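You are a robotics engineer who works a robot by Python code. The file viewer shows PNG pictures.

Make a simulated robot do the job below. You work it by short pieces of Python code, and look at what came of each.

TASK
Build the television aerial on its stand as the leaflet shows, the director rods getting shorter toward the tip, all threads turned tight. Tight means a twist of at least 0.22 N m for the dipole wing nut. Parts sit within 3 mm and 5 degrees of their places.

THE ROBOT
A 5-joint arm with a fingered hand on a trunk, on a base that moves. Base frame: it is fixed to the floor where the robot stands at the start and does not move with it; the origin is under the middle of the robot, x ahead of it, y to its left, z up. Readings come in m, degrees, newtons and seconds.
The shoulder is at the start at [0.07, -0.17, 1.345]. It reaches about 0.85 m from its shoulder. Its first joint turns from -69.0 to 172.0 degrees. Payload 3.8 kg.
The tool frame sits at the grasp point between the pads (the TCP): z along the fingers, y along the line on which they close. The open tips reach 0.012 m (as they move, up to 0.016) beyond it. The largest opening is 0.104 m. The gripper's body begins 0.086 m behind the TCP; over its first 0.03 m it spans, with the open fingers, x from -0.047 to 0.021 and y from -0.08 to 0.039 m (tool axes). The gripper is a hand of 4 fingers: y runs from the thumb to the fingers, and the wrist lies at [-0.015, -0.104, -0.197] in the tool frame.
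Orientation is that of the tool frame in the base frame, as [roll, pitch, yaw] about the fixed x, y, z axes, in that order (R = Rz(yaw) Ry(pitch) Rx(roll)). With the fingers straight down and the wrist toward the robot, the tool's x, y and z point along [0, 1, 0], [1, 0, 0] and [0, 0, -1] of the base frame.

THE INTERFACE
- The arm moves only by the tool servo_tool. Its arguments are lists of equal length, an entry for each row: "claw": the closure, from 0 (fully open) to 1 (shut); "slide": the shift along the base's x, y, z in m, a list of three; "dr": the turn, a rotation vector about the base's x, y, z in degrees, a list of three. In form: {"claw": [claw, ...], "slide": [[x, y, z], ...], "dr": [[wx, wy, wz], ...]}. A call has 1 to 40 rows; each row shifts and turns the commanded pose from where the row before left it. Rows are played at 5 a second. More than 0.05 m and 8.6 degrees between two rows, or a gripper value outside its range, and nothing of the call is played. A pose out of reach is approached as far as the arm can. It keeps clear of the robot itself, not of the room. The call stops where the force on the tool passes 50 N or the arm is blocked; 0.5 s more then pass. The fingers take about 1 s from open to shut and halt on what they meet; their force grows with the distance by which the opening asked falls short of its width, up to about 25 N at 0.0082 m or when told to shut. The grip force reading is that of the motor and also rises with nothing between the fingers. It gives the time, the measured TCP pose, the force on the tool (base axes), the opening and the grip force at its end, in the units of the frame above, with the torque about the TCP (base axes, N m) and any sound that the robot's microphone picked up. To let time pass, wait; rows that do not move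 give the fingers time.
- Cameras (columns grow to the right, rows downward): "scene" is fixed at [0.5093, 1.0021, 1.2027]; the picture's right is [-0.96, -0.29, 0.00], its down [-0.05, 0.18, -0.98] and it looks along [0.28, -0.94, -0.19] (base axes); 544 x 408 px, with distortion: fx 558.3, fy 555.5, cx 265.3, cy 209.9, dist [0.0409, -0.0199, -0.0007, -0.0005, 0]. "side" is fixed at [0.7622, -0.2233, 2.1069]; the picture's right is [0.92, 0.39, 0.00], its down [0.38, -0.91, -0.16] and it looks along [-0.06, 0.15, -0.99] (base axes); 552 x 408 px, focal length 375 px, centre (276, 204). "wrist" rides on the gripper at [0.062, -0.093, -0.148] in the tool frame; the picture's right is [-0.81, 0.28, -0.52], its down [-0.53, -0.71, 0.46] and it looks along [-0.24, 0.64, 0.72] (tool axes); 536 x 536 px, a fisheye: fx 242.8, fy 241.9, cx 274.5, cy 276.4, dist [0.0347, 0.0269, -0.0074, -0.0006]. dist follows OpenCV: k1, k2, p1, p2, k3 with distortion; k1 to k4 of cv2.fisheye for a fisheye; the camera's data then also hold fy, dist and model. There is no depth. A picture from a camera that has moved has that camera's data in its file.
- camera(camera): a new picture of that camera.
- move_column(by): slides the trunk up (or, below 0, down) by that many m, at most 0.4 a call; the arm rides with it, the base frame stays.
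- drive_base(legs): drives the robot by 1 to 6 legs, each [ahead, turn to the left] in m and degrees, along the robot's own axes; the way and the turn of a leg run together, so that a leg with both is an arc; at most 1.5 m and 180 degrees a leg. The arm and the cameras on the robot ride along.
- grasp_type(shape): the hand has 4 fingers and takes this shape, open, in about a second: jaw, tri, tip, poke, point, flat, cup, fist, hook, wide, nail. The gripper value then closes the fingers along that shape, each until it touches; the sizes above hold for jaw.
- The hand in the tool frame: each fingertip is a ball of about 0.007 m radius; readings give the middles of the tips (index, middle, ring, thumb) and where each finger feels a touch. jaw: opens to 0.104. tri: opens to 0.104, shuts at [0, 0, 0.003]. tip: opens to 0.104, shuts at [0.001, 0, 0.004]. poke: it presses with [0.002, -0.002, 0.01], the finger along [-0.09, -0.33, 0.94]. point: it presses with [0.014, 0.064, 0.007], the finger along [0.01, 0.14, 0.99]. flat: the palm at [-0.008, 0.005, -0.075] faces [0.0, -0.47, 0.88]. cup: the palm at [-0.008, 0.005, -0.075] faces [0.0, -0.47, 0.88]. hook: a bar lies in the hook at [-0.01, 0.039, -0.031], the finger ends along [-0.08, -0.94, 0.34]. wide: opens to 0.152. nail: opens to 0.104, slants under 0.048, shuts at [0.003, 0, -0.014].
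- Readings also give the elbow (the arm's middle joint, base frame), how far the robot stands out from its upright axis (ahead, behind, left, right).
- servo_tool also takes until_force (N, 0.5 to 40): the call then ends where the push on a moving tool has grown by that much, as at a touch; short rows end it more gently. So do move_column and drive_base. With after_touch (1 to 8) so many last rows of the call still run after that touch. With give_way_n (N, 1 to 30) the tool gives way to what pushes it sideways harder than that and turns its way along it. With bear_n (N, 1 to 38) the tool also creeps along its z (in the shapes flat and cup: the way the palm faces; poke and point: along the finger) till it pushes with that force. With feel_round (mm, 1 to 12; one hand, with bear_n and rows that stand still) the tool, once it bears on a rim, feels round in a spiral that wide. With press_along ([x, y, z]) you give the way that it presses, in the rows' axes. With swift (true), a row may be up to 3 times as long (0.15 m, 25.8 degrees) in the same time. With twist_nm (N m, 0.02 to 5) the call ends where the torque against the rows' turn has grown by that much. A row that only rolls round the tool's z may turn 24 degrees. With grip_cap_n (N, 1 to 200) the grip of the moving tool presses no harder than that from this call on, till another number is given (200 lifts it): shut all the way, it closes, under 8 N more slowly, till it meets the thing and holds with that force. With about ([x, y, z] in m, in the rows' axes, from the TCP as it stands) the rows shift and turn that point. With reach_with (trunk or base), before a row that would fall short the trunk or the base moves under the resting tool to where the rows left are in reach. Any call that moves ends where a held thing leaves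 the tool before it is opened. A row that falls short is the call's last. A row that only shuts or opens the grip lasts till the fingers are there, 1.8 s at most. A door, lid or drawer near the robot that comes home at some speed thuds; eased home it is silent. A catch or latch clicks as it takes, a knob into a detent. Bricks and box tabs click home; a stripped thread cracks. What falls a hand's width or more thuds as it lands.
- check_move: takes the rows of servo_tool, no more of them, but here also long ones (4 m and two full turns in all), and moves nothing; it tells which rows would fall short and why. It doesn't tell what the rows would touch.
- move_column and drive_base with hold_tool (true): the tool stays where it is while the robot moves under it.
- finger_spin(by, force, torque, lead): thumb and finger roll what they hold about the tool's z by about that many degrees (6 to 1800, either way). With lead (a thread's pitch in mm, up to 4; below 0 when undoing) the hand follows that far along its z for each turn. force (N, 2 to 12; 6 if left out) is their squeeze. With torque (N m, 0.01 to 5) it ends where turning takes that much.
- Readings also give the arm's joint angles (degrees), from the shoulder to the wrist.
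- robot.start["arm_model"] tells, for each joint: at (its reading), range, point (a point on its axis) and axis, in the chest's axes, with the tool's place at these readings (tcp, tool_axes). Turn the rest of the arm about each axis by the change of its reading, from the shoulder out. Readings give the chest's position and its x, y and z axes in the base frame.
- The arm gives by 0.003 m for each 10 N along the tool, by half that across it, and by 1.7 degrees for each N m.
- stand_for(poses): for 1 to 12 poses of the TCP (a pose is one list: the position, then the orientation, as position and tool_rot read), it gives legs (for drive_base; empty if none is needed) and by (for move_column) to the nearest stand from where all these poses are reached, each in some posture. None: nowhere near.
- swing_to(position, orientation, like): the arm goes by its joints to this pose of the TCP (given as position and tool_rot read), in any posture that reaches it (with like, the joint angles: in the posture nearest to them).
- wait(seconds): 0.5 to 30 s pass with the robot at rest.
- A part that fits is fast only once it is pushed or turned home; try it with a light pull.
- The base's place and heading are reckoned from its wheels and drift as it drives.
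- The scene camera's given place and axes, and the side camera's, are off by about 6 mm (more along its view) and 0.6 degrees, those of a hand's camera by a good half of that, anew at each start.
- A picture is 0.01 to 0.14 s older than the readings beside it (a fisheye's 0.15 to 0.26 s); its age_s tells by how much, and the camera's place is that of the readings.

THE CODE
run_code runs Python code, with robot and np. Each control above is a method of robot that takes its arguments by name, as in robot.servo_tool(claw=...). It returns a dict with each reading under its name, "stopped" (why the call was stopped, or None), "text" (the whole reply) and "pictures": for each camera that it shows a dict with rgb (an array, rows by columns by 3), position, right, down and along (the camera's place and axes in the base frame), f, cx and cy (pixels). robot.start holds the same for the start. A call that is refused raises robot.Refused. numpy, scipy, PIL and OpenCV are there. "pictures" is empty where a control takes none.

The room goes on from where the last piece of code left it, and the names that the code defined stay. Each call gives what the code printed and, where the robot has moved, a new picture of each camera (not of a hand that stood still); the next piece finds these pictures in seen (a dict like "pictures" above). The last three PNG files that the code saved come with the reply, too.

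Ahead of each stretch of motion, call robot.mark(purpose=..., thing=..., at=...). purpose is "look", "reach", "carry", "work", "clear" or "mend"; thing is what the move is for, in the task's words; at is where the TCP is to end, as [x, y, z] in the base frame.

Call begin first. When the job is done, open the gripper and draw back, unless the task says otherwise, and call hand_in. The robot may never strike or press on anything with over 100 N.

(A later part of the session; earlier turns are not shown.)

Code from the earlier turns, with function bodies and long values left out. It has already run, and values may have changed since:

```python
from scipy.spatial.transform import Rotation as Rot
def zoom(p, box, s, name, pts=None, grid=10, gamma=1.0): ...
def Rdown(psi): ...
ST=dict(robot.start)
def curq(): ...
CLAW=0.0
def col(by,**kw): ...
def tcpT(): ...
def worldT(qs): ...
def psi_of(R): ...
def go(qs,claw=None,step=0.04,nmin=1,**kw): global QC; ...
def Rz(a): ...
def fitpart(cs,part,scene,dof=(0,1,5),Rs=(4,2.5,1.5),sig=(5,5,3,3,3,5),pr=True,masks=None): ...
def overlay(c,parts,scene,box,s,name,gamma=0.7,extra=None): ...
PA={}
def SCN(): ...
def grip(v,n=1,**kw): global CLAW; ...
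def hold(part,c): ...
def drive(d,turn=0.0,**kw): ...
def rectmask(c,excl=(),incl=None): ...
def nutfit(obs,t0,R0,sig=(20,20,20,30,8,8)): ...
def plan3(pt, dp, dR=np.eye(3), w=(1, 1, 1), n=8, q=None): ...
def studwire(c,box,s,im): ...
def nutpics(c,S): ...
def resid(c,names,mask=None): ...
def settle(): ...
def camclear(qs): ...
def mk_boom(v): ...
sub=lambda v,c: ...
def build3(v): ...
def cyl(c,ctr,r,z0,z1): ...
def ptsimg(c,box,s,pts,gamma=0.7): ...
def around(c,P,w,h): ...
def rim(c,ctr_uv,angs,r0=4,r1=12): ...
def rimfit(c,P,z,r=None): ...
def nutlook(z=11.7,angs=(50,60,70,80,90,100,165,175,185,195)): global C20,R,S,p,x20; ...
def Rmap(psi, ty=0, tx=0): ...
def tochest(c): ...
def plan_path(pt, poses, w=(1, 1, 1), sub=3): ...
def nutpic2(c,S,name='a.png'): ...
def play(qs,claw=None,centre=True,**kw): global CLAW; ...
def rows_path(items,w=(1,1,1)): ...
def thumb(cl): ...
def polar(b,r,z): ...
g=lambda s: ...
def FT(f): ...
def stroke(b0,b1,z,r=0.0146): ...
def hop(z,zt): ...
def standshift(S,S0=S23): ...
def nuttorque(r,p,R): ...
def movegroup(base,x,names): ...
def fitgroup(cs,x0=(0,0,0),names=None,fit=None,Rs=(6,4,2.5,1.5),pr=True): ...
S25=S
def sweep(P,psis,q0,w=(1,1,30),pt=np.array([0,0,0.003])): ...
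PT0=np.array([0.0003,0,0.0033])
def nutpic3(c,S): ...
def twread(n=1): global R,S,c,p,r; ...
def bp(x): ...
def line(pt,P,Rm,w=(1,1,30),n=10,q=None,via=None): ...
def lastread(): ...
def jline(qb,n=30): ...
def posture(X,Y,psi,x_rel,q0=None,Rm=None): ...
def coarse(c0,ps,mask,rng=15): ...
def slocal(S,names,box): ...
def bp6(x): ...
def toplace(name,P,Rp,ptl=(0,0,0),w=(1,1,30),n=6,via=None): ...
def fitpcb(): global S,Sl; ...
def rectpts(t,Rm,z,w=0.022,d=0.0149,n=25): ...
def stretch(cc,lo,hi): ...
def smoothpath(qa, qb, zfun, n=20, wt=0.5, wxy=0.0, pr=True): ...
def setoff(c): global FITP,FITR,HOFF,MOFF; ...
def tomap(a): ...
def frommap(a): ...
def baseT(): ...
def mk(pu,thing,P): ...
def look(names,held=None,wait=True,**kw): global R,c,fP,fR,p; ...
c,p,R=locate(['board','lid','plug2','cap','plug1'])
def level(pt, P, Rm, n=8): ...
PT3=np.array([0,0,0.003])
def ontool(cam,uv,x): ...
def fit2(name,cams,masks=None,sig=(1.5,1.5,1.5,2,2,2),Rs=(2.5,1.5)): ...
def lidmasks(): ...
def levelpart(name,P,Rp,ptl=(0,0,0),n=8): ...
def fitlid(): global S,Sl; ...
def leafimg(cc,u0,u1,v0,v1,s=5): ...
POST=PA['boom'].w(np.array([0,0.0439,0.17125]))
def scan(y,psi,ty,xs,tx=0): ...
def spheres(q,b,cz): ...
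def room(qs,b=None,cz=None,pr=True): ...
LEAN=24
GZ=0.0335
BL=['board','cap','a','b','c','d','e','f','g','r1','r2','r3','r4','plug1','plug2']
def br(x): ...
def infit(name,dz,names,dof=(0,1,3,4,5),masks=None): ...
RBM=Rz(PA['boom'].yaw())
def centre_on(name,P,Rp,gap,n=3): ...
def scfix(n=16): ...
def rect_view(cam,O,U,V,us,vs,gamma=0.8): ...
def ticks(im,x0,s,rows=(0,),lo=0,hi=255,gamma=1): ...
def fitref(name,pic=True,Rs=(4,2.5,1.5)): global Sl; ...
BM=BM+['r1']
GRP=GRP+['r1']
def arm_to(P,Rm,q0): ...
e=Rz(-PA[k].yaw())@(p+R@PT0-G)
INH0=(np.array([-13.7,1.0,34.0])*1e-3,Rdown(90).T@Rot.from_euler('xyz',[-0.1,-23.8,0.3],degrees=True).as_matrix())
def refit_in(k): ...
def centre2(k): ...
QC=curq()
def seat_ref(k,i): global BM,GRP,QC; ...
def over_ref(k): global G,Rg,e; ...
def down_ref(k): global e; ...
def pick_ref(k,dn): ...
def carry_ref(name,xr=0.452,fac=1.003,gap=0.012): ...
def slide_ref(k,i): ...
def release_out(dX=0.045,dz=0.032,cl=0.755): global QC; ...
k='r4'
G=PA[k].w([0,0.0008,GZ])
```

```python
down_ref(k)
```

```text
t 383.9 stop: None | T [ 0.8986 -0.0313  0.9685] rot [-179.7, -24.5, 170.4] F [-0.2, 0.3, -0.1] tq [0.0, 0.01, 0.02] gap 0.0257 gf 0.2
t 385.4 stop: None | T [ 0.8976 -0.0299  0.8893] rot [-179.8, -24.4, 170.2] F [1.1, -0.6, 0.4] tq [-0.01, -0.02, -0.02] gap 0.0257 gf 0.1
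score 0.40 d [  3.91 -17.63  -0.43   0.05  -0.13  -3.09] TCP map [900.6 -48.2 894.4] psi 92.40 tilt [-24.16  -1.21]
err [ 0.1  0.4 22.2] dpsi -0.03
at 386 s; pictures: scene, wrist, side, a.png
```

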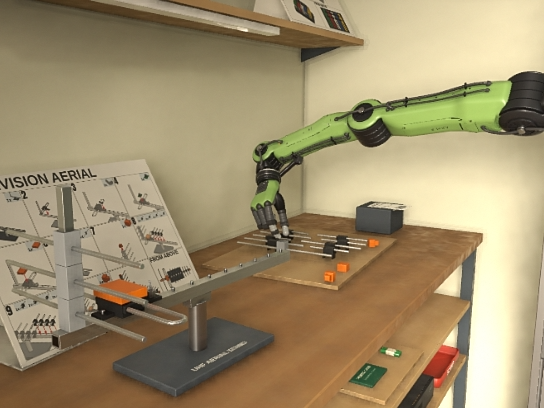

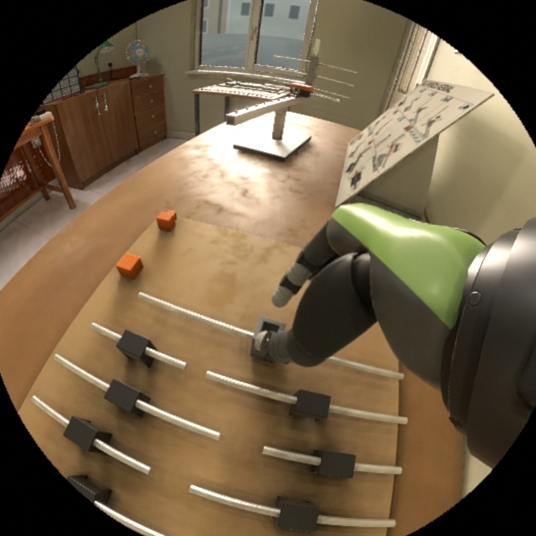

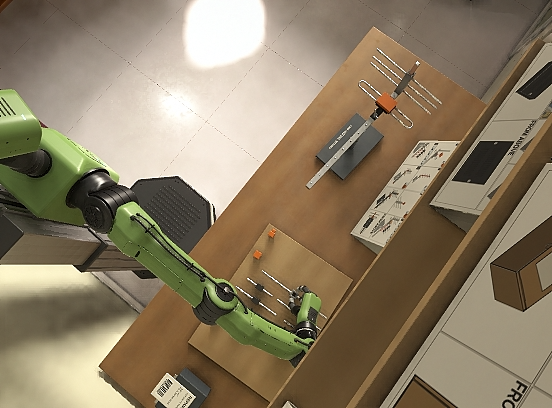

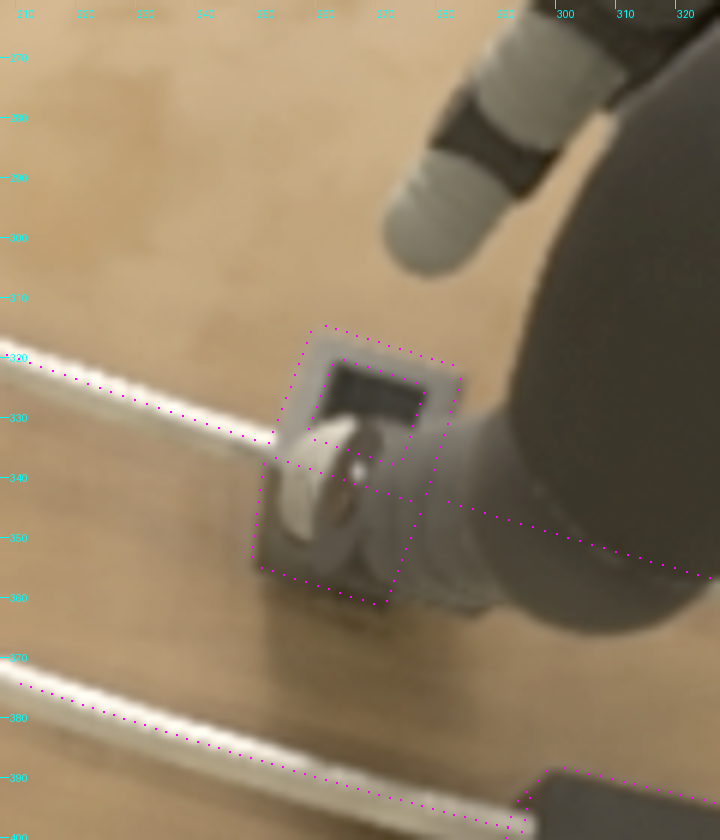

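```python
pick_ref(k,e[2])
h=PA[k].inhand; print(np.round(h[0]*1000,1))
if np.linalg.norm(h[0]-INH0[0])<0.0025:
    # the roll seen from the wrist alone is uncertain: take the usual one
    PA[k].inhand=((h[0]+np.array([-13.1,0.1,33.0])*1e-3)/2,Rot.from_matrix([h[1],Rdown(90).T@Rot.from_euler('xyz',[-0.8,-23.7,0.4],degrees=True).as_matrix()]).mean().as_matrix())
    carry_ref(k,fac=0.998); look(BM,held=k); fitref(k)
```

```text
t 387.9 stop: None | T [ 0.8973 -0.0318  0.8663] rot [-179.7, -24.5, 170.3] F [-0.3, 0.4, -0.1] tq [-0.01, -0.01, 0.01] gap 0.0257 gf 0.0
t 389.4 stop: None | T [ 0.8973 -0.032   0.866 ] rot [-179.7, -24.5, 170.3] F [-0.6, -0.3, 0.3] tq [-0.03, -0.01, 0.0] gap 0.0173 gf 8.3
tips [[0.0, 0.0141, 0.0041], [-0.0074, -0.004, -0.0549], [-0.0249, -0.0071, -0.063], [0.0002, -0.0179, 0.0034]] touch [[0.0008, 0.0098, 0.004], None, None, [0.0, -0.013, 0.0034]]
t 392.0 stop: None | T [ 0.898  -0.0328  1.0475] rot [-179.8, -24.7, 170.5] F [0.2, -0.5, -0.2] tq [0.0, -0.03, 0.02] gap 0.0173 gf 7.6
score 0.52 d [  3.82 -18.39  -1.48   0.22  -0.36  -3.09] TCP map [ 900.1  -49.9 1053.5] psi 92.49 tilt [-24.23  -1.14]
F [ 0.1 -0.4 -0.2] tips [[0.0, 0.0141, 0.0041], [-0.0083, -0.0031, -0.0581], [-0.0252, -0.0057, -0.0646], [0.0002, -0.0179, 0.0034]] touch [[-0.0005, 0.0098, 0.0036], None, None, [0.0005, -0.0119, 0.0031]] gap 0.0173 gf 8.2 []
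fit [-0.1   1.82 -0.8   4.05  0.37 -0.25] r4 t=[ 898.5  -47.2 1016. ] rpy=[3.96 0.64 2.55] n 237 / 250 med 0.07 in 0.94
in hand [-14.    2.8  34.7] [  4.06 -23.61   0.07]
[-14.    2.8  34.7]
[-47. 104.  74.  33. 122.] -0.322 0.471
min z 1.028 end [0.729 0.223 1.035]
room {'shelf': 0.033, 'leaf': 0.158, 'wall': 0.385, 'back': 0.116}
centred by [ 0.1 -0.1  0. ]
t 394.9 stop: None | T [0.7294 0.2259 1.0383] rot [-178.0, -23.7, 162.6] F [0.1, -0.2, -0.7] tq [-0.02, -0.02, -0.01] gap 0.0166 gf 7.7
need 0.12024960097634474 [-0.812, 0.128]
t 396.9 stop: None | T [0.7307 0.2263 1.1585] rot [-178.2, -23.8, 162.8] F [0.1, 0.3, 0.1] tq [0.0, 0.02, 0.0] gap 0.0164 gf 8.4
t 400.1 stop: None | T [0.7027 0.7181 1.158 ] rot [-178.0, -23.8, 163.7] F [0.1, -0.4, 0.6] tq [-0.02, 0.02, -0.02] gap 0.0164 gf 8.0
base T [0.2126 0.2395 1.4781] heading 93.07
score 0.60 d [ 46.73 -18.12  -3.64   0.19  -0.39  -2.87] TCP map [ 748.   699.8 1163.7] psi 86.63 tilt [-23.37  -0.08]
fit [ 1.22 -0.46 -0.14  0.15 -0.8   0.07] r4 t=[ 748.3  699.8 1127.1] rpy=[ 0.38 -1.12 -3.08] n 370 / 390 med 0.11 in 0.84
in hand [-14.8   1.1  33.5] [  1.8  -24.45   0.29]
bottom vs post top [-7.9  12.44 11.55] rot [ 0.38 -1.12  1.34]
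at 401 s; pictures: scene, wrist, side, a.png
```

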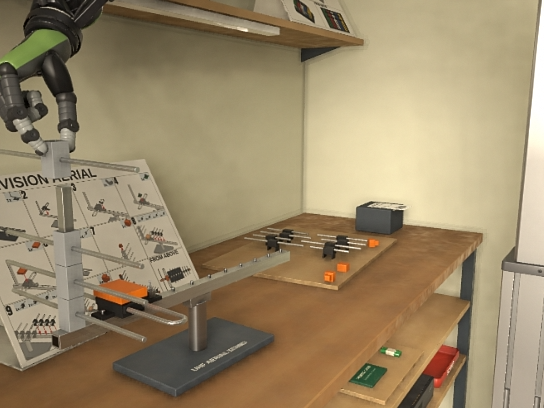

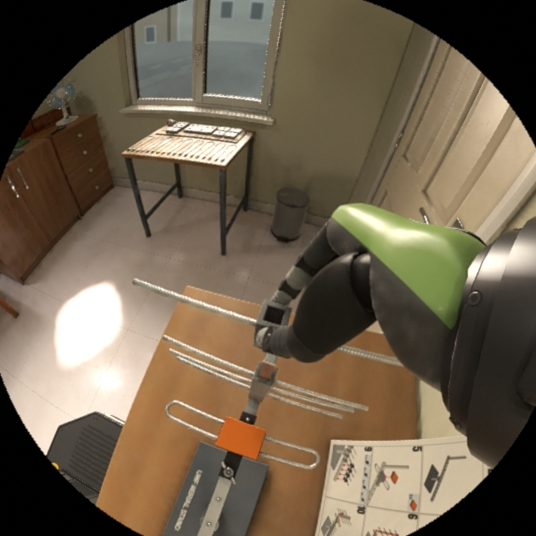

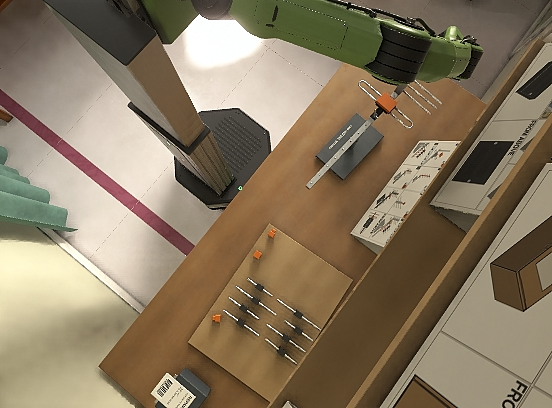

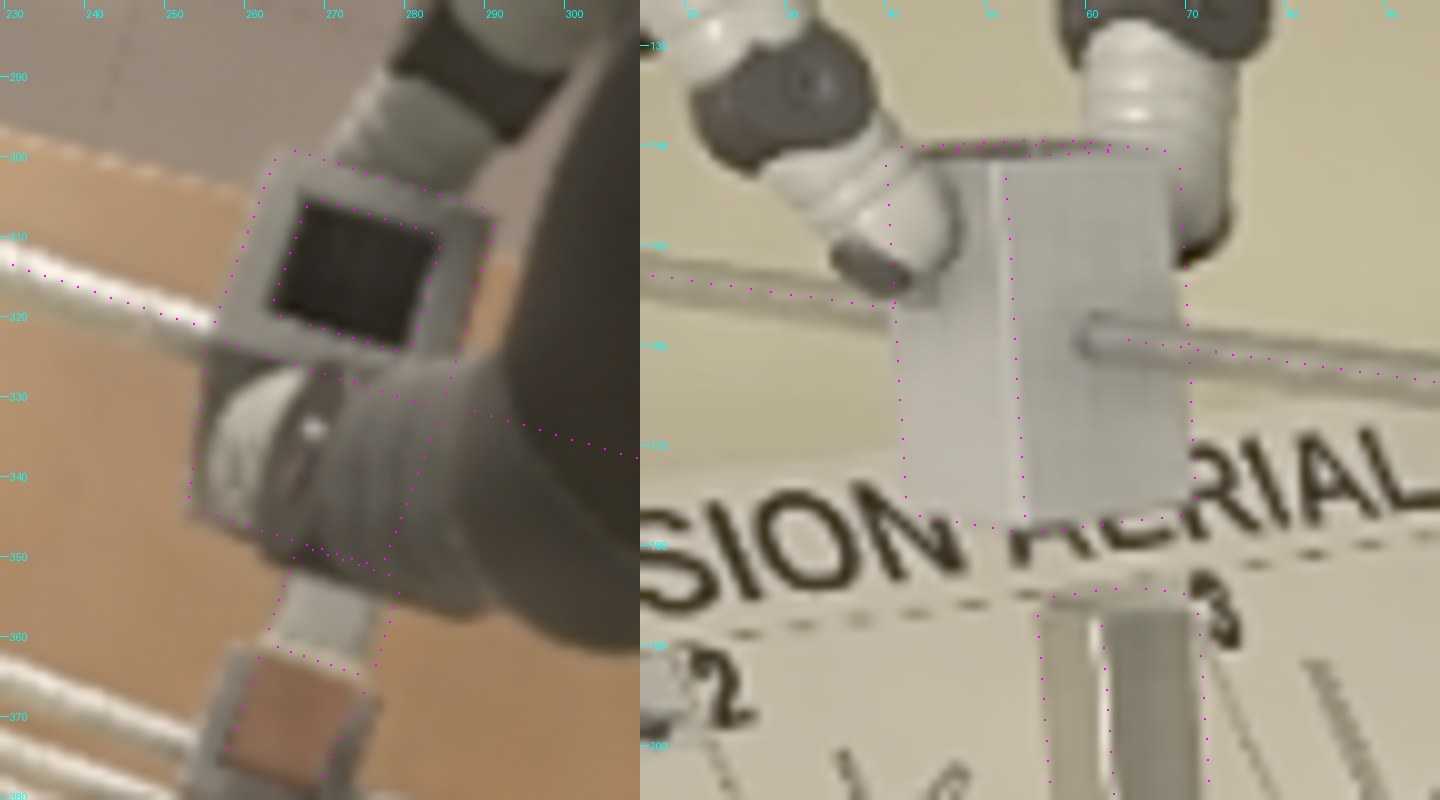

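```python
def centre2(k,P=None,Rp=None,fit=True):
    P=POST if P is None else P; Rp=RBM if Rp is None else Rp
    qs,z=levelpart(k,P,Rp,n=3); print('gap after',round((z-P[2])*1000,1),np.round(qs[-1]-qs[0],1))
    if z-P[2]<0.003: qs=toplace(k,P+[0,0,0.003],Rp,n=3)
    assert room(qs)['shelf']>0.02
    go(qs,nmin=2); look(BM,held=k)
    if fit: fitref(k)
centre2(k)
```

```text
gap after 2.0 [-0.4 -2.2 -1.2  1.1 -0.4]
gives max [0.1 0.2 0. ] last [ 0.1  0.2 -0. ] q [-48. 102.  73.  34. 122.]
room {'shelf': 0.029, 'leaf': 0.265, 'wall': 0.871, 'back': 0.27}
t 401.6 stop: None | T [0.711  0.706  1.1499] rot [-177.5, -25.0, 162.1] F [0.4, -0.1, -0.4] tq [-0.02, -0.01, -0.01] gap 0.0164 gf 8.4
score 0.61 d [ 45.6  -17.62  -2.48   0.16  -0.39  -3.03] TCP map [ 755.8  688.1 1154.4] psi 85.33 tilt [-24.51   0.01]
fit [-0.16 -0.45  0.55 -0.21  0.09  0.06] r4 t=[ 755.2  687.4 1118.3] rpy=[-0.41  0.06 -4.35] n 366 / 383 med 0.14 in 0.82
in hand [-14.4   0.6  33.1] [  1.55 -24.37   0.36]
bottom vs post top [-0.06  0.58  2.74] rot [-0.41  0.06  0.07]
at 402 s; pictures: scene, wrist, side, a.png
```

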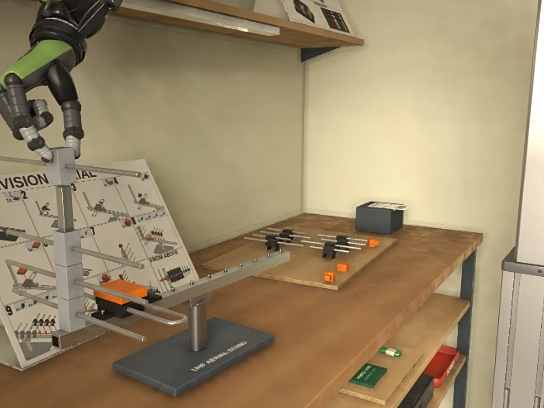

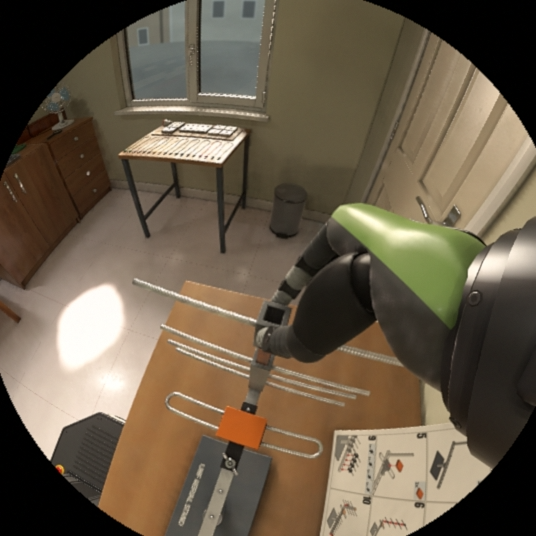

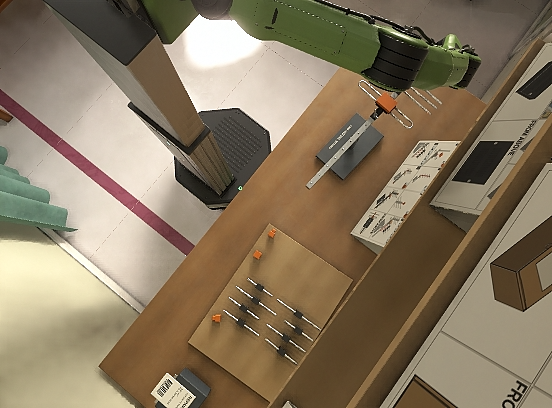

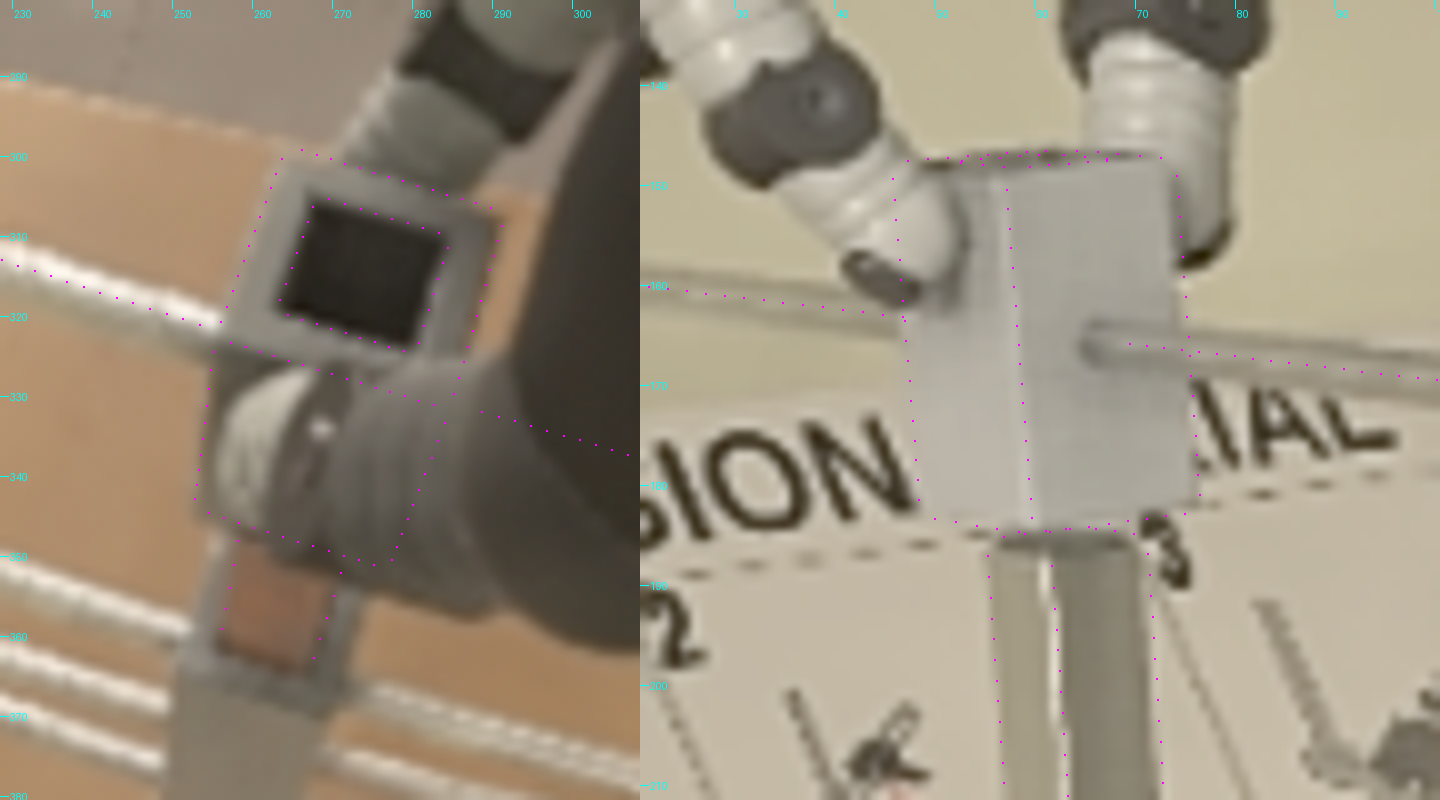

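```python
off=RBM.T@(PA[k].t-POST); ex=off[2]+0.1712-0.120; mk('carry','reflector sleeve 4',p-[0,0,ex])
S0=scfix(12)
z0=tcpT()[2]; r=col(-(ex+0.009),until_force=8); print('down',(z0-tcpT()[2])*1000,'expected',ex*1000); lastread()
S=scfix(16); standshift(S,S25); print(r['text'][:600]); zoom(S,(20,150,120,260),8,'a.png')
```

```text
t 406.4 stop: None | T [0.7114 0.7052 1.0889] rot [-177.7, -24.8, 162.1] F [-1.2, -1.4, 5.2] tq [0.03, 0.02, 0.0] gap 0.0195 gf 8.5
down 60.899999999999956 expected 53.93723250417323
F [-0.8 -1.7  5.2] tips [[0.0007, 0.0143, 0.0032], [-0.0083, -0.0031, -0.0581], [-0.0262, -0.0045, -0.0655], [0.0006, -0.0154, 0.0018]] touch [[0.0012, 0.0112, 0.004], None, None, [0.0014, -0.0116, 0.002]] gap 0.0195 gf 8.5 []
shift px (post top, stand plate, boom tip, box) [[-0.08, 0.09], [-0.04, 0.02], [0.06, 0.18], [0.23, 0.18]]
clock: 406.4
position: [0.8709, 0.4949, 1.0889]
tool_rot: [-177.7, -24.8, 162.1]
contact_force: [-1.2, -1.4, 5.2]
ft_torque: [0.03, 0.02, 0.0]
finger_gap: 0.0195
gripper_force: 8.5
shape: tip
fingertips: [[0.0007, 0.0143, 0.0032], [-0.0083, -0.0031, -0.0581], [-0.0262, -0.0045, -0.0655], [0.0006, -0.0154, 0.0018]]
touch: [[0.0012, 0.0112, 0.004], -, -, [0.0014, -0.0116, 0.002]]
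joint angles: [-47.6, 101.9, 0.0, 72.9, 0.0, 34.1, 121.9]
elbow: [0.7873, 0.2056, 1.4449]
trunk travel left (down, up): [-0.869, 0.071]
robot x, y, heading: [0.2664, 0.175, 78.1]
stands out: [0.483, 0.272, 0.309, 0.663]
at 406 s; pictures: scene, wrist, side, a.png
```

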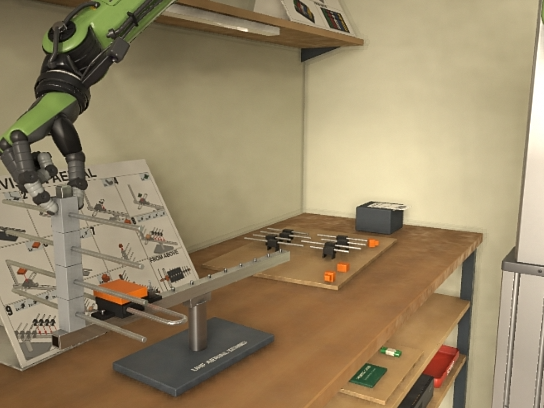

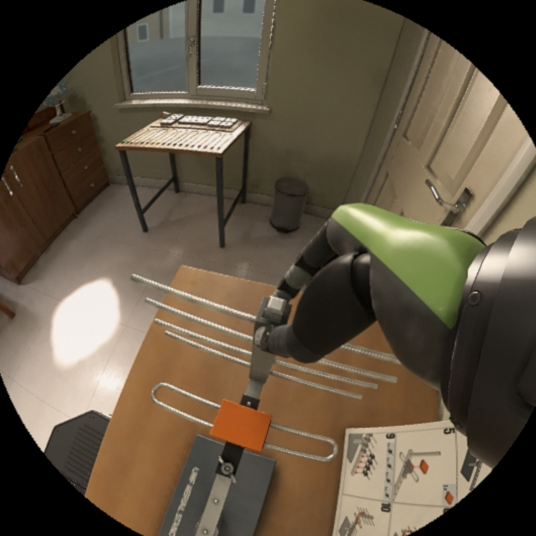

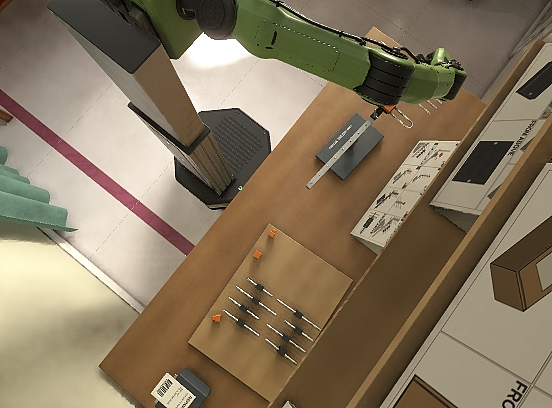

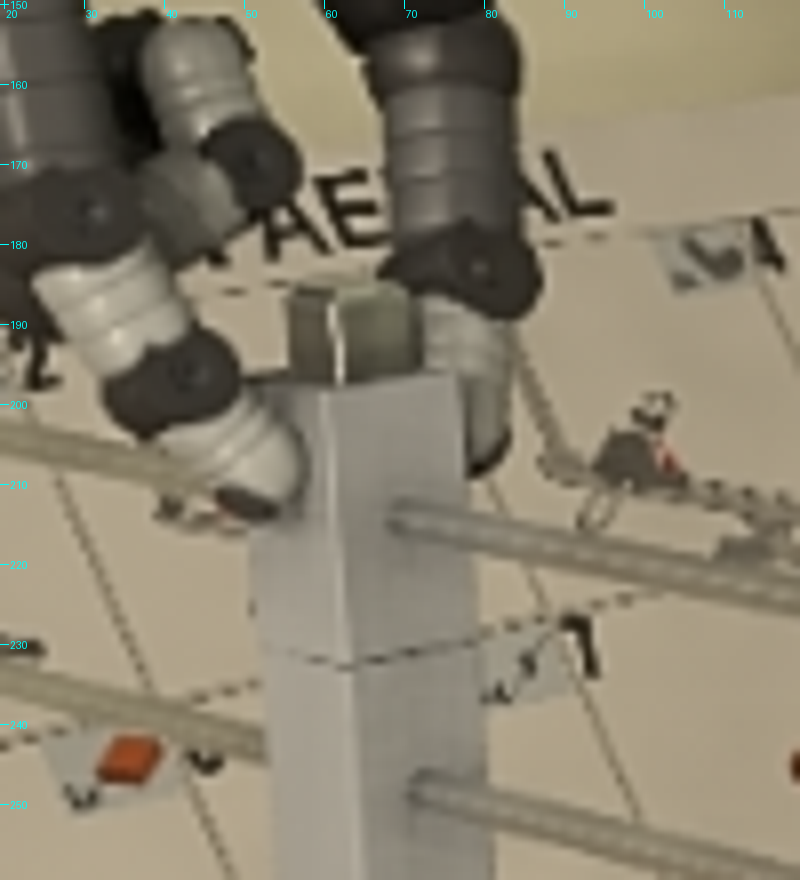

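```python
mk('work','reflector sleeves',tomap(tcpT())-[0,0,0.003])
grip(1.0,1,grip_cap_n=20); lastread()
z0=tcpT()[2]; r=col(-0.006,until_force=9); print('down',(z0-tcpT()[2])*1000); lastread()
S=scfix(16); standshift(S,S25); zoom(S,(20,150,120,260),8,'a.png')
```

```text
t 407.1 stop: None | T [0.7111 0.7054 1.089 ] rot [-177.7, -24.8, 162.1] F [-0.3, -1.5, 4.6] tq [0.01, -0.04, 0.01] gap 0.0163 gf 19.7
tips [[0.001, 0.0132, 0.0041], [-0.0083, -0.0031, -0.0581], [-0.0258, -0.0045, -0.0646], [0.0003, -0.0149, 0.0019]] touch [[0.0001, 0.0096, 0.004], None, None, [0.0014, -0.0119, 0.0025]]
F [-0.1 -1.2  4.4] tips [[0.001, 0.0132, 0.0041], [-0.0083, -0.0031, -0.0581], [-0.0258, -0.0045, -0.0646], [0.0003, -0.0149, 0.0019]] touch [[0.0001, 0.0096, 0.004], None, None, [0.0014, -0.0119, 0.0025]] gap 0.0163 gf 19.7 []
t 408.3 stop: the force on the tool changed by as much as was asked; the commanded pose is now the measured one | T [0.7108 0.7068 1.089 ] rot [-177.6, -25.1, 162.3] F [-2.3, -3.4, 3.5] tq [0.04, 0.01, 0.04] gap 0.0151 gf 19.8
down 0.0
F [-1.3 -3.9  3.5] tips [[0.0007, 0.0122, 0.0033], [-0.0083, -0.0031, -0.0581], [-0.026, -0.0042, -0.0654], [0.0011, -0.016, 0.0023]] touch [[0.0012, 0.0093, 0.0038], None, None, [0.0014, -0.0128, 0.0013]] gap 0.0151 gf 19.8 []
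shift px (post top, stand plate, boom tip, box) [[-0.08, 0.09], [-0.04, 0.01], [0.05, 0.18], [0.26, 0.18]]
at 408 s; pictures: scene, wrist, side, a.png
```

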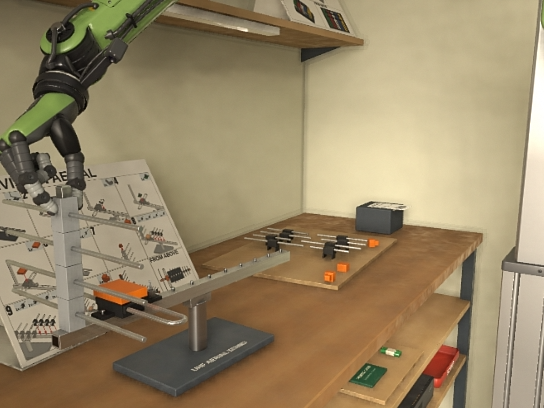

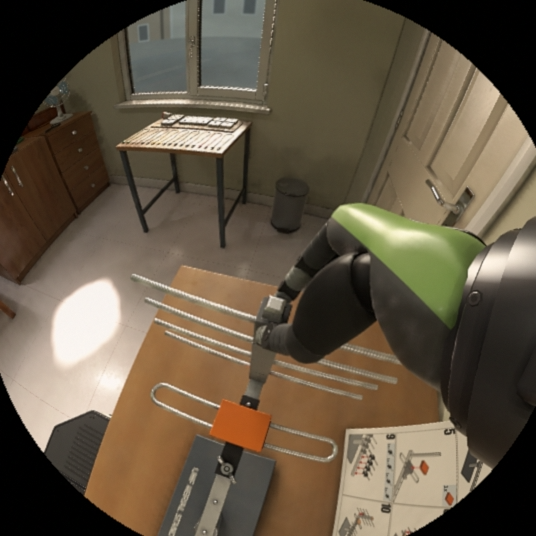

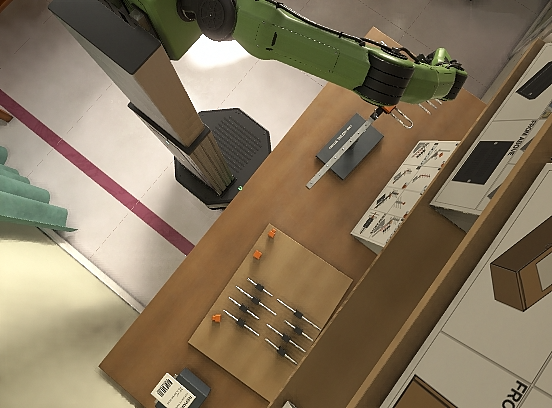

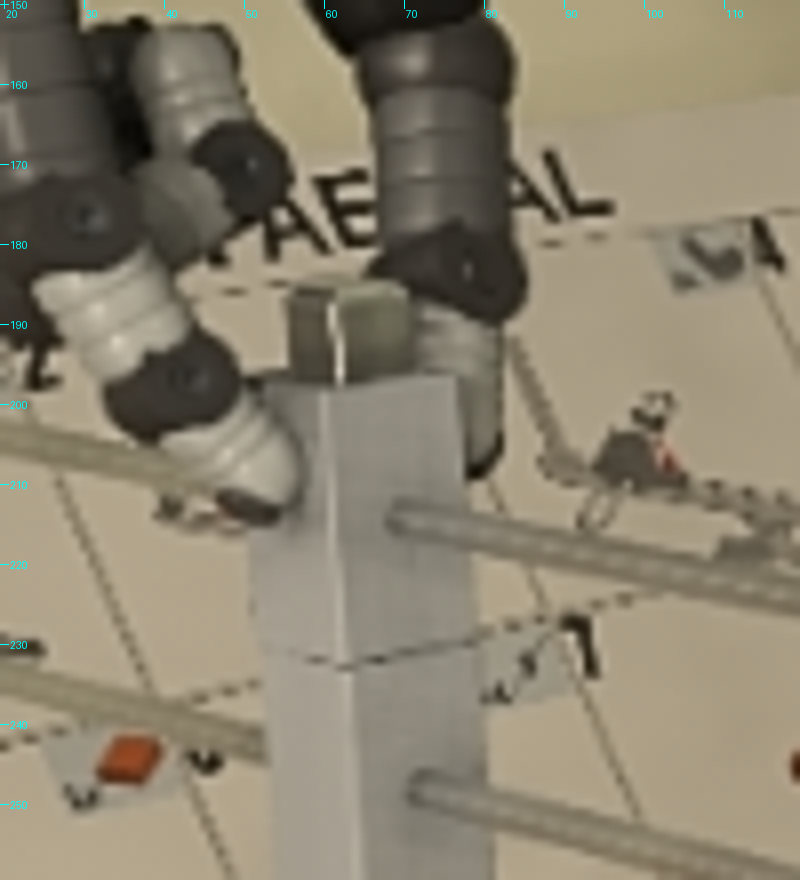

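```python
QC=curq(); PA['r4'].t=np.array([POST[0],POST[1],PA['boom'].t[2]+0.120]); PA['r4'].R=Rz(PA['r4'].yaw()); PA['r4'].inhand=None
look(BM,wait=False)
print(PA['cap'].info(),PT0,PT3,CLAW)
qs=line([0,0,0],p+np.array([0.005,0,0.042]),R.copy(),w=(1,1,3),n=3); room(qs)
Gc=PA['cap'].w([0,0,0.0095]); yc=(PA['cap'].yaw()+45)%90-45; print('cap yaw',yc)
for lean in (0,12,24):
    for xr in (0.2,0.26):
        q,z,d,xy=posture(Gc[0],Gc[1],0,xr,q0=[-55,83,33,79,94],Rm=Rmap(yc+90,lean)); print('pick',lean,xr,np.round(q),round(z,3),round(d,3),'chest',round(Gc[2]-z,3))
    for xr in (0.42,0.46,0.5,0.54):
        q,z,d,xy=posture(POST[0],POST[1],0,xr,q0=[-46,101,74,34,121],Rm=Rmap(85.6,lean)); 
        if q is None: continue
        print('  place',lean,xr,np.round(q),round(z,3),'chest',round(1.115-z,3),room(q,b=baseT()+[0,d,0],cz=1.135-z,pr=False)['shelf'].round(3))
```

```text
score 0.58 d [ 46.82 -18.74  -2.24   0.23  -0.49  -2.98] TCP map [ 756.   688.2 1093.8] psi 85.48 tilt [-24.49   0.1 ]
cap t=[724.4 -24.3 835.8] rpy=[0.  0.  4.8] [0.0003 0.     0.0033] [0.    0.    0.003] 1.0
gives max [3.2 6.2 0.4] last [ 3.2  6.2 -0.4] q [-46. 104.  65.  49. 128.]
room {'shelf': 0.013, 'leaf': 0.236, 'wall': 0.868, 'back': 0.242}
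cap yaw 4.799302706453915
pick 0 0.2 [-55.  62.  85.   8.  58.] -0.558 -0.468 chest 1.403
pick 0 0.26 [-54.  71.  91.   2.  67.] -0.521 -0.528 chest 1.366
  place 0 0.42 [-54. 102.  90.  -3. 105.] -0.406 chest 1.521 0.11
  place 0 0.46 [-54. 109.  88.  -0. 113.] -0.375 chest 1.49 0.11
  place 0 0.5 [-54. 116.  83.   4. 120.] -0.343 chest 1.458 0.11
  place 0 0.54 [-55. 123.  78.   9. 127.] -0.307 chest 1.422 0.11
pick 12 0.2 [-58.  68.  81.  23.  71.] -0.529 -0.468 chest 1.374
pick 12 0.26 [-56.  76.  84.  19.  79.] -0.5 -0.528 chest 1.346
  place 12 0.42 [-51.  99.  83.  14. 110.] -0.389 chest 1.504 0.07
  place 12 0.46 [-50. 106.  80.  17. 117.] -0.35 chest 1.465 0.07
  place 12 0.5 [-49. 113.  77.  21. 124.] -0.306 chest 1.421 0.07
  place 12 0.54 [-48. 120.  71.  27. 131.] -0.251 chest 1.366 0.07
pick 24 0.2 [-59.  72.  74.  39.  82.] -0.496 -0.468 chest 1.342
pick 24 0.26 [-57.  79.  77.  35.  89.] -0.471 -0.528 chest 1.316
  place 24 0.42 [-47.  97.  75.  31. 116.] -0.356 chest 1.471 0.036
  place 24 0.46 [-46. 103.  73.  34. 122.] -0.31 chest 1.425 0.037
  place 24 0.5 [-43. 110.  69.  38. 130.] -0.25 chest 1.365 0.037
  place 24 0.54 [-40. 119.  61.  47. 139.] -0.159 chest 1.274 0.037
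at 408 s; pictures: none, as the robot has not moved
```

```python
mk('clear','reflector sleeve 4',p+[0,0,0.042])
grip(0.72,1,grip_cap_n=8); col(0.042)
look(BM); fitpart([c],PA['r4'],SCN(),dof=(5,),sig=(1,1,1,2,2,3),Rs=(2.5,1.5)); BM=BM+['r4']; GRP=GRP+['r4']
S=scfix(16); standshift(S,S25); zoom(S,(0,150,170,370),4,'b.png'); assert p[2]>1.130
Rg=Rmap(yc+90,0); mk('reach','orange cap',Gc)
q,z,d,xy=posture(Gc[0],Gc[1],0,0.24,q0=[-54,71,91,2,67],Rm=Rg); drive(d*0.99)
q,z,xy=arm_to(Gc,Rg,[-54,71,91,2,67]); qs=jline(q,20); m=room(qs); print(np.round(q),np.round(worldT(qs)[::4],3).tolist())
assert m['shelf']>0.025 and worldT(qs)[:,2].min()>0.89
go(qs); look(BL); fitpart([c],PA['cap'],SCN(),sig=(2,2,1,1,1,2),Rs=(3,2,1.5))
overlay(c,[PA[n] for n in BL],SCN(),around(c,Gc,120,120),6,'a.png')
```

```text
t 410.0 stop: None | T [0.7125 0.7077 1.088 ] rot [-177.5, -25.1, 162.3] F [0.1, 0.1, 0.3] tq [0.01, 0.0, 0.0] gap 0.0309 gf 0.1
tips [[0.0012, 0.0222, 0.0035], [-0.0092, -0.0051, -0.0491], [-0.0246, -0.0069, -0.0581], [0.0004, -0.023, 0.0034]] touch None
t 411.2 stop: None | T [0.7124 0.7083 1.1287] rot [-177.5, -25.1, 162.4] F [-0.4, 0.0, -0.2] tq [-0.04, 0.0, -0.01] gap 0.0309 gf 0.0
score 0.50 d [ 46.38 -17.28  -1.62  -0.01  -0.49  -3.14] TCP map [ 757.   690.9 1135.1] psi 85.40 tilt [-24.8   -0.12]
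fit [0.56] r4 t=[ 755.2  686.8 1064.3] rpy=[ 0.    0.   -3.79] n 85 / 150 med 0.14 in 0.80
shift px (post top, stand plate, boom tip, box) [[-0.02, -0.02], [-0.05, 0.02], [0.04, 0.14], [0.26, 0.17]]
t 414.8 stop: None | T [0.7365 0.2104 1.1291] rot [-177.4, -25.1, 162.7] F [-0.5, -0.3, 0.0] tq [-0.01, -0.02, -0.01] gap 0.0309 gf 0.0
base T [ 0.2402 -0.2631  1.455 ] heading 93.35
room {'shelf': 0.036, 'leaf': 0.238, 'wall': 0.286, 'back': 0.272}
[-54.  66.  87.   6.  62.] [[0.737, 0.209, 1.129], [0.745, 0.17, 1.077], [0.747, 0.128, 1.029], [0.744, 0.084, 0.985], [0.735, 0.038, 0.946], [0.72, -0.009, 0.913]]
centred by [0.1 0.  0. ]
t 417.3 stop: None | T [ 0.7204 -0.0088  0.9142] rot [179.6, -0.1, 173.0] F [-0.3, 0.2, -0.5] tq [-0.02, -0.01, 0.02] gap 0.0309 gf 0.1
joints off plan [ 0.3663 -0.3023 -0.4739  0.5906 -0.2559]
score 0.60 d [ 7.31 -9.66 -1.26  0.01 -0.31 -3.42] TCP map [723.5 -20.1 918. ] psi 94.52 tilt [0.28 0.28]
fit [ 0.16  0.17 -0.59] cap t=[724.6 -24.1 835.8] rpy=[0.   0.   4.21] n 91 / 94 med 0.14 in 0.77
at 418 s; pictures: scene, wrist, side, b.png, a.png
```

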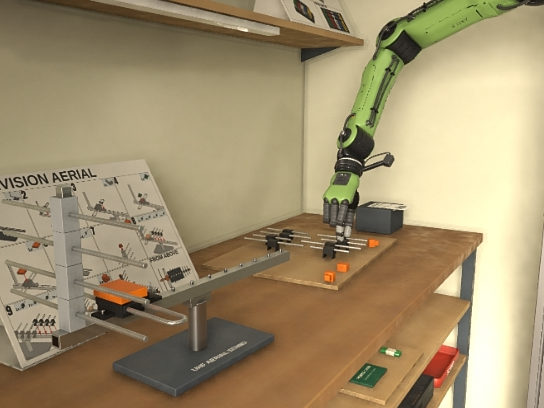

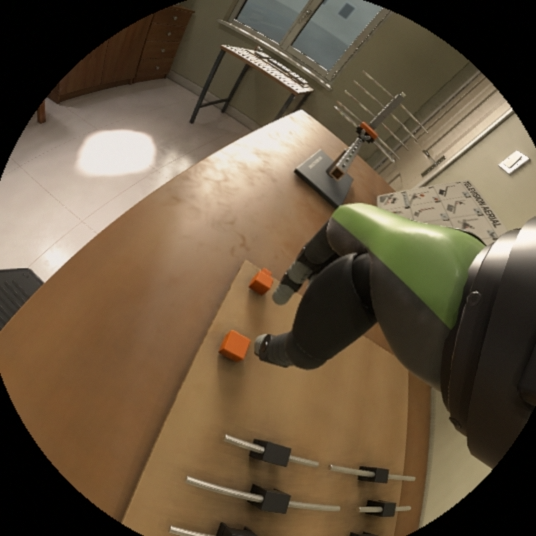

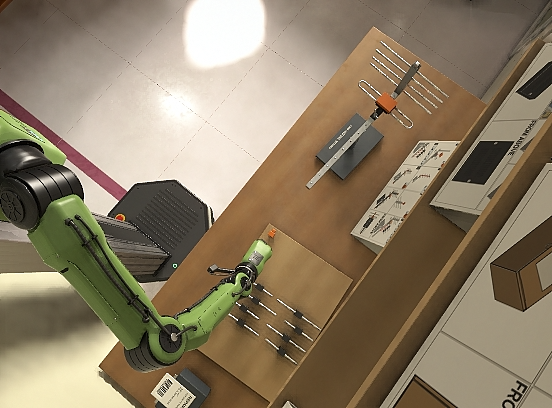

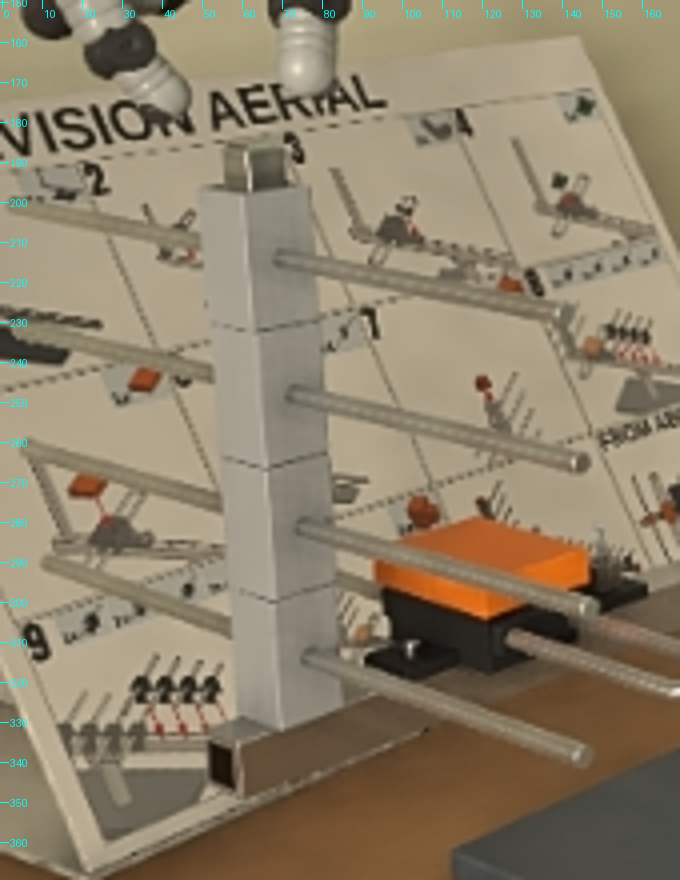

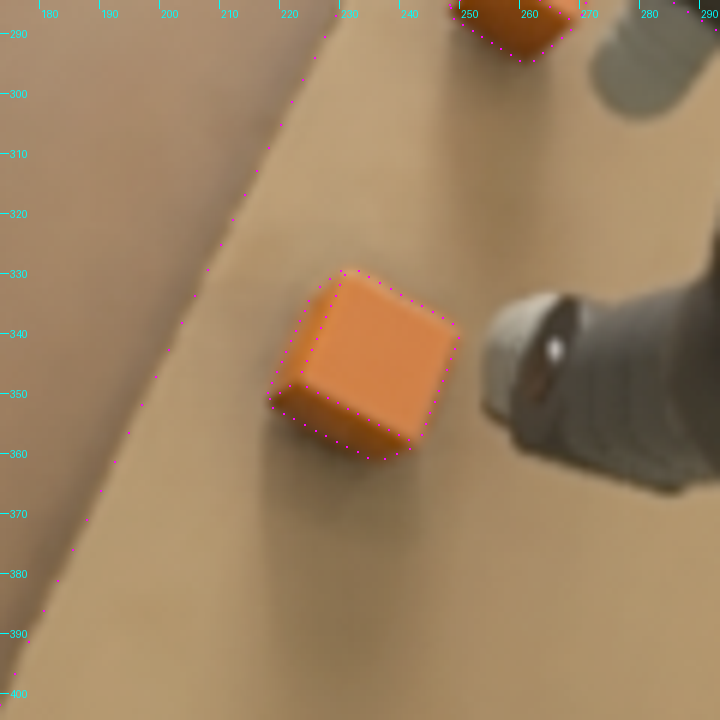

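```python
k='cap'; Gc=PA[k].w([0,0,0.0093]); Rg=Rmap(PA[k].yaw()+90,0)
qs,z=level(PT0,Gc,Rg,n=3); go(qs,nmin=2); col(-(z-Gc[2]-0.014))
look(BL); e=Rz(-PA[k].yaw())@(p+R@PT0-Gc); print('err',np.round(e*1000,1),'dpsi',round(psi_of(R)-PA[k].yaw()-90,2))
overlay(c,[PA[n] for n in BL],SCN(),around(c,Gc,120,120),6,'a.png')
```

```text
t 418.5 stop: None | T [ 0.7226 -0.0113  0.9108] rot [-179.6, -0.4, 172.5] F [0.2, -0.2, -1.1] tq [0.0, -0.04, 0.0] gap 0.031 gf 0.0
joints off plan [-0.249   0.4941  0.0774  0.1009  0.6253]
t 419.8 stop: None | T [ 0.7212 -0.0123  0.8574] rot [-179.6, -0.4, 172.5] F [0.5, -0.1, -0.9] tq [0.01, 0.0, 0.0] gap 0.0311 gf 0.0
score 0.54 d [  7.36 -10.5   -2.01  -0.05  -0.13  -3.6 ] TCP map [724.4 -24.2 863.3] psi 93.98 tilt [-0.09 -0.5 ]
err [-0.5 -0.1 14.9] dpsi -0.23
at 420 s; pictures: scene, wrist, side, a.png
```

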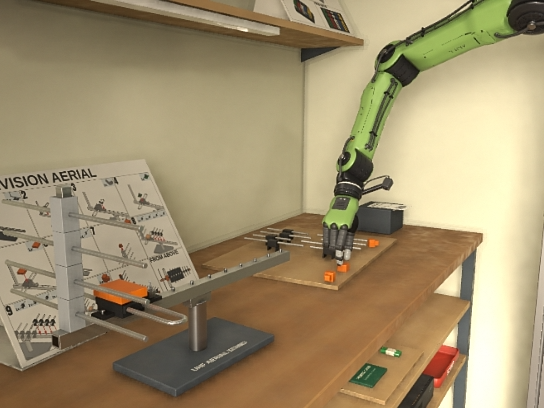

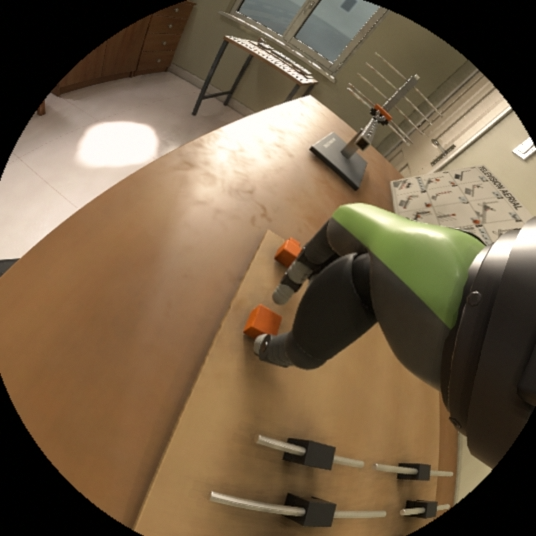

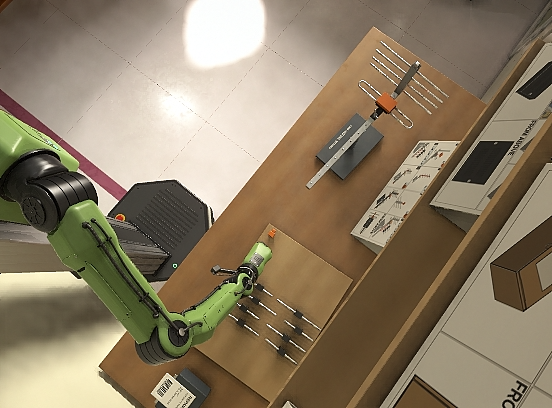

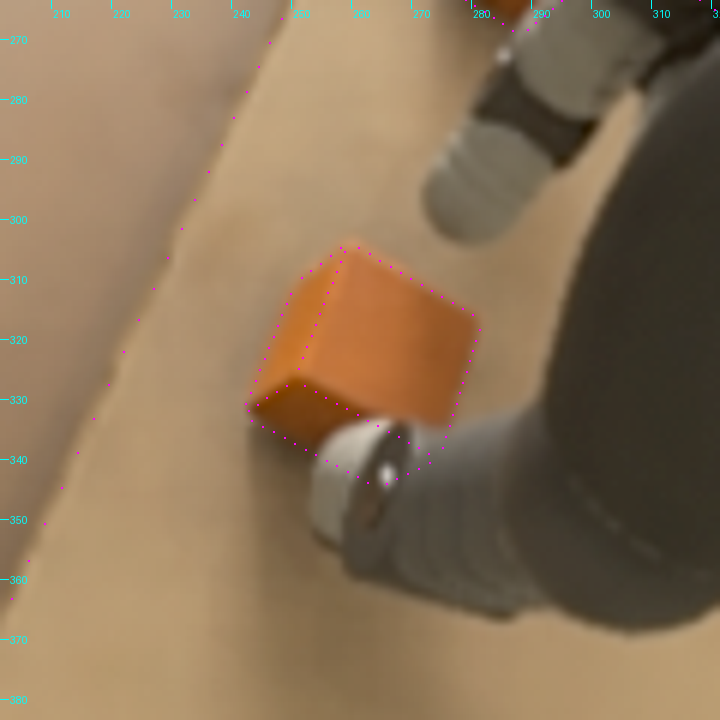

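```python
r=col(-0.0143,until_force=3); print(r['stopped'])
grip(0.9,2,grip_cap_n=8); assert 0.016<ST['finger_gap']<0.023
mk('carry','orange cap',POST+[0,0,0.0])
z0=tcpT()[2]; col(1.465-ST['chest position'][2]); dz=tcpT()[2]-z0
BL.remove(k); PA[k].t=PA[k].t+[0,0,dz]; look(BL); lastread()
mw=rectmask(c,excl=[[(255,326),(290,326),(296,300),(340,300),(345,370),(257,360)]])
fitpart([c],PA[k],SCN(),dof=(0,1,2,3,4,5),sig=(1.5,1.5,1,2,2,3),Rs=(4,2.5,1.5),masks=[mw]); hold(PA[k],c)
overlay(c,[PA[k]],SCN(),around(c,PA[k].t+[0,0,0.008],80,80),10,'a.png')
```

```text
t 422.0 stop: None | T [ 0.7218 -0.0129  0.8424] rot [-179.6, -0.4, 172.5] F [-0.3, -0.2, -0.4] tq [-0.01, -0.05, -0.01] gap 0.0309 gf 0.0
None
t 423.5 stop: None | T [ 0.7214 -0.0133  0.8428] rot [-179.6, -0.5, 172.4] F [0.2, -0.4, -0.3] tq [0.01, -0.03, -0.01] gap 0.0195 gf 7.9
tips [[0.0006, 0.0159, 0.0046], [-0.0091, -0.0038, -0.0537], [-0.0253, -0.0067, -0.0619], [-0.0001, -0.0158, 0.0036]] touch [[0.0011, 0.011, 0.0042], None, None, [0.0002, -0.0114, 0.003]]
t 424.9 stop: None | T [ 0.722  -0.0134  0.9223] rot [-179.6, -0.4, 172.4] F [0.4, 0.0, -0.1] tq [-0.01, 0.0, 0.02] gap 0.0194 gf 8.5
score 0.55 d [  7.06 -11.23  -1.45  -0.12  -0.36  -3.43] TCP map [724.6 -24.6 927. ] psi 94.09 tilt [ 0.04 -0.45]
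F [-0.   0.6 -0.3] tips [[-0.0001, 0.0159, 0.004], [-0.0083, -0.0033, -0.0588], [-0.0246, -0.0037, -0.0663], [-0.0001, -0.0158, 0.0036]] touch [[0.0005, 0.011, 0.0041], None, None, [0.0004, -0.0116, 0.0032]] gap 0.0194 gf 8.2 []
fit [ 0.87  2.   -3.78 -1.3   2.83 -0.24] cap t=[725.4 -22.1 911.5] rpy=[-1.09  2.92  3.94] n 81 / 84 med 0.13 in 0.88
in hand [-1.   2.6 15.5] [-0.64  2.92 -0.13]
at 425 s; pictures: scene, wrist, side, a.png
```

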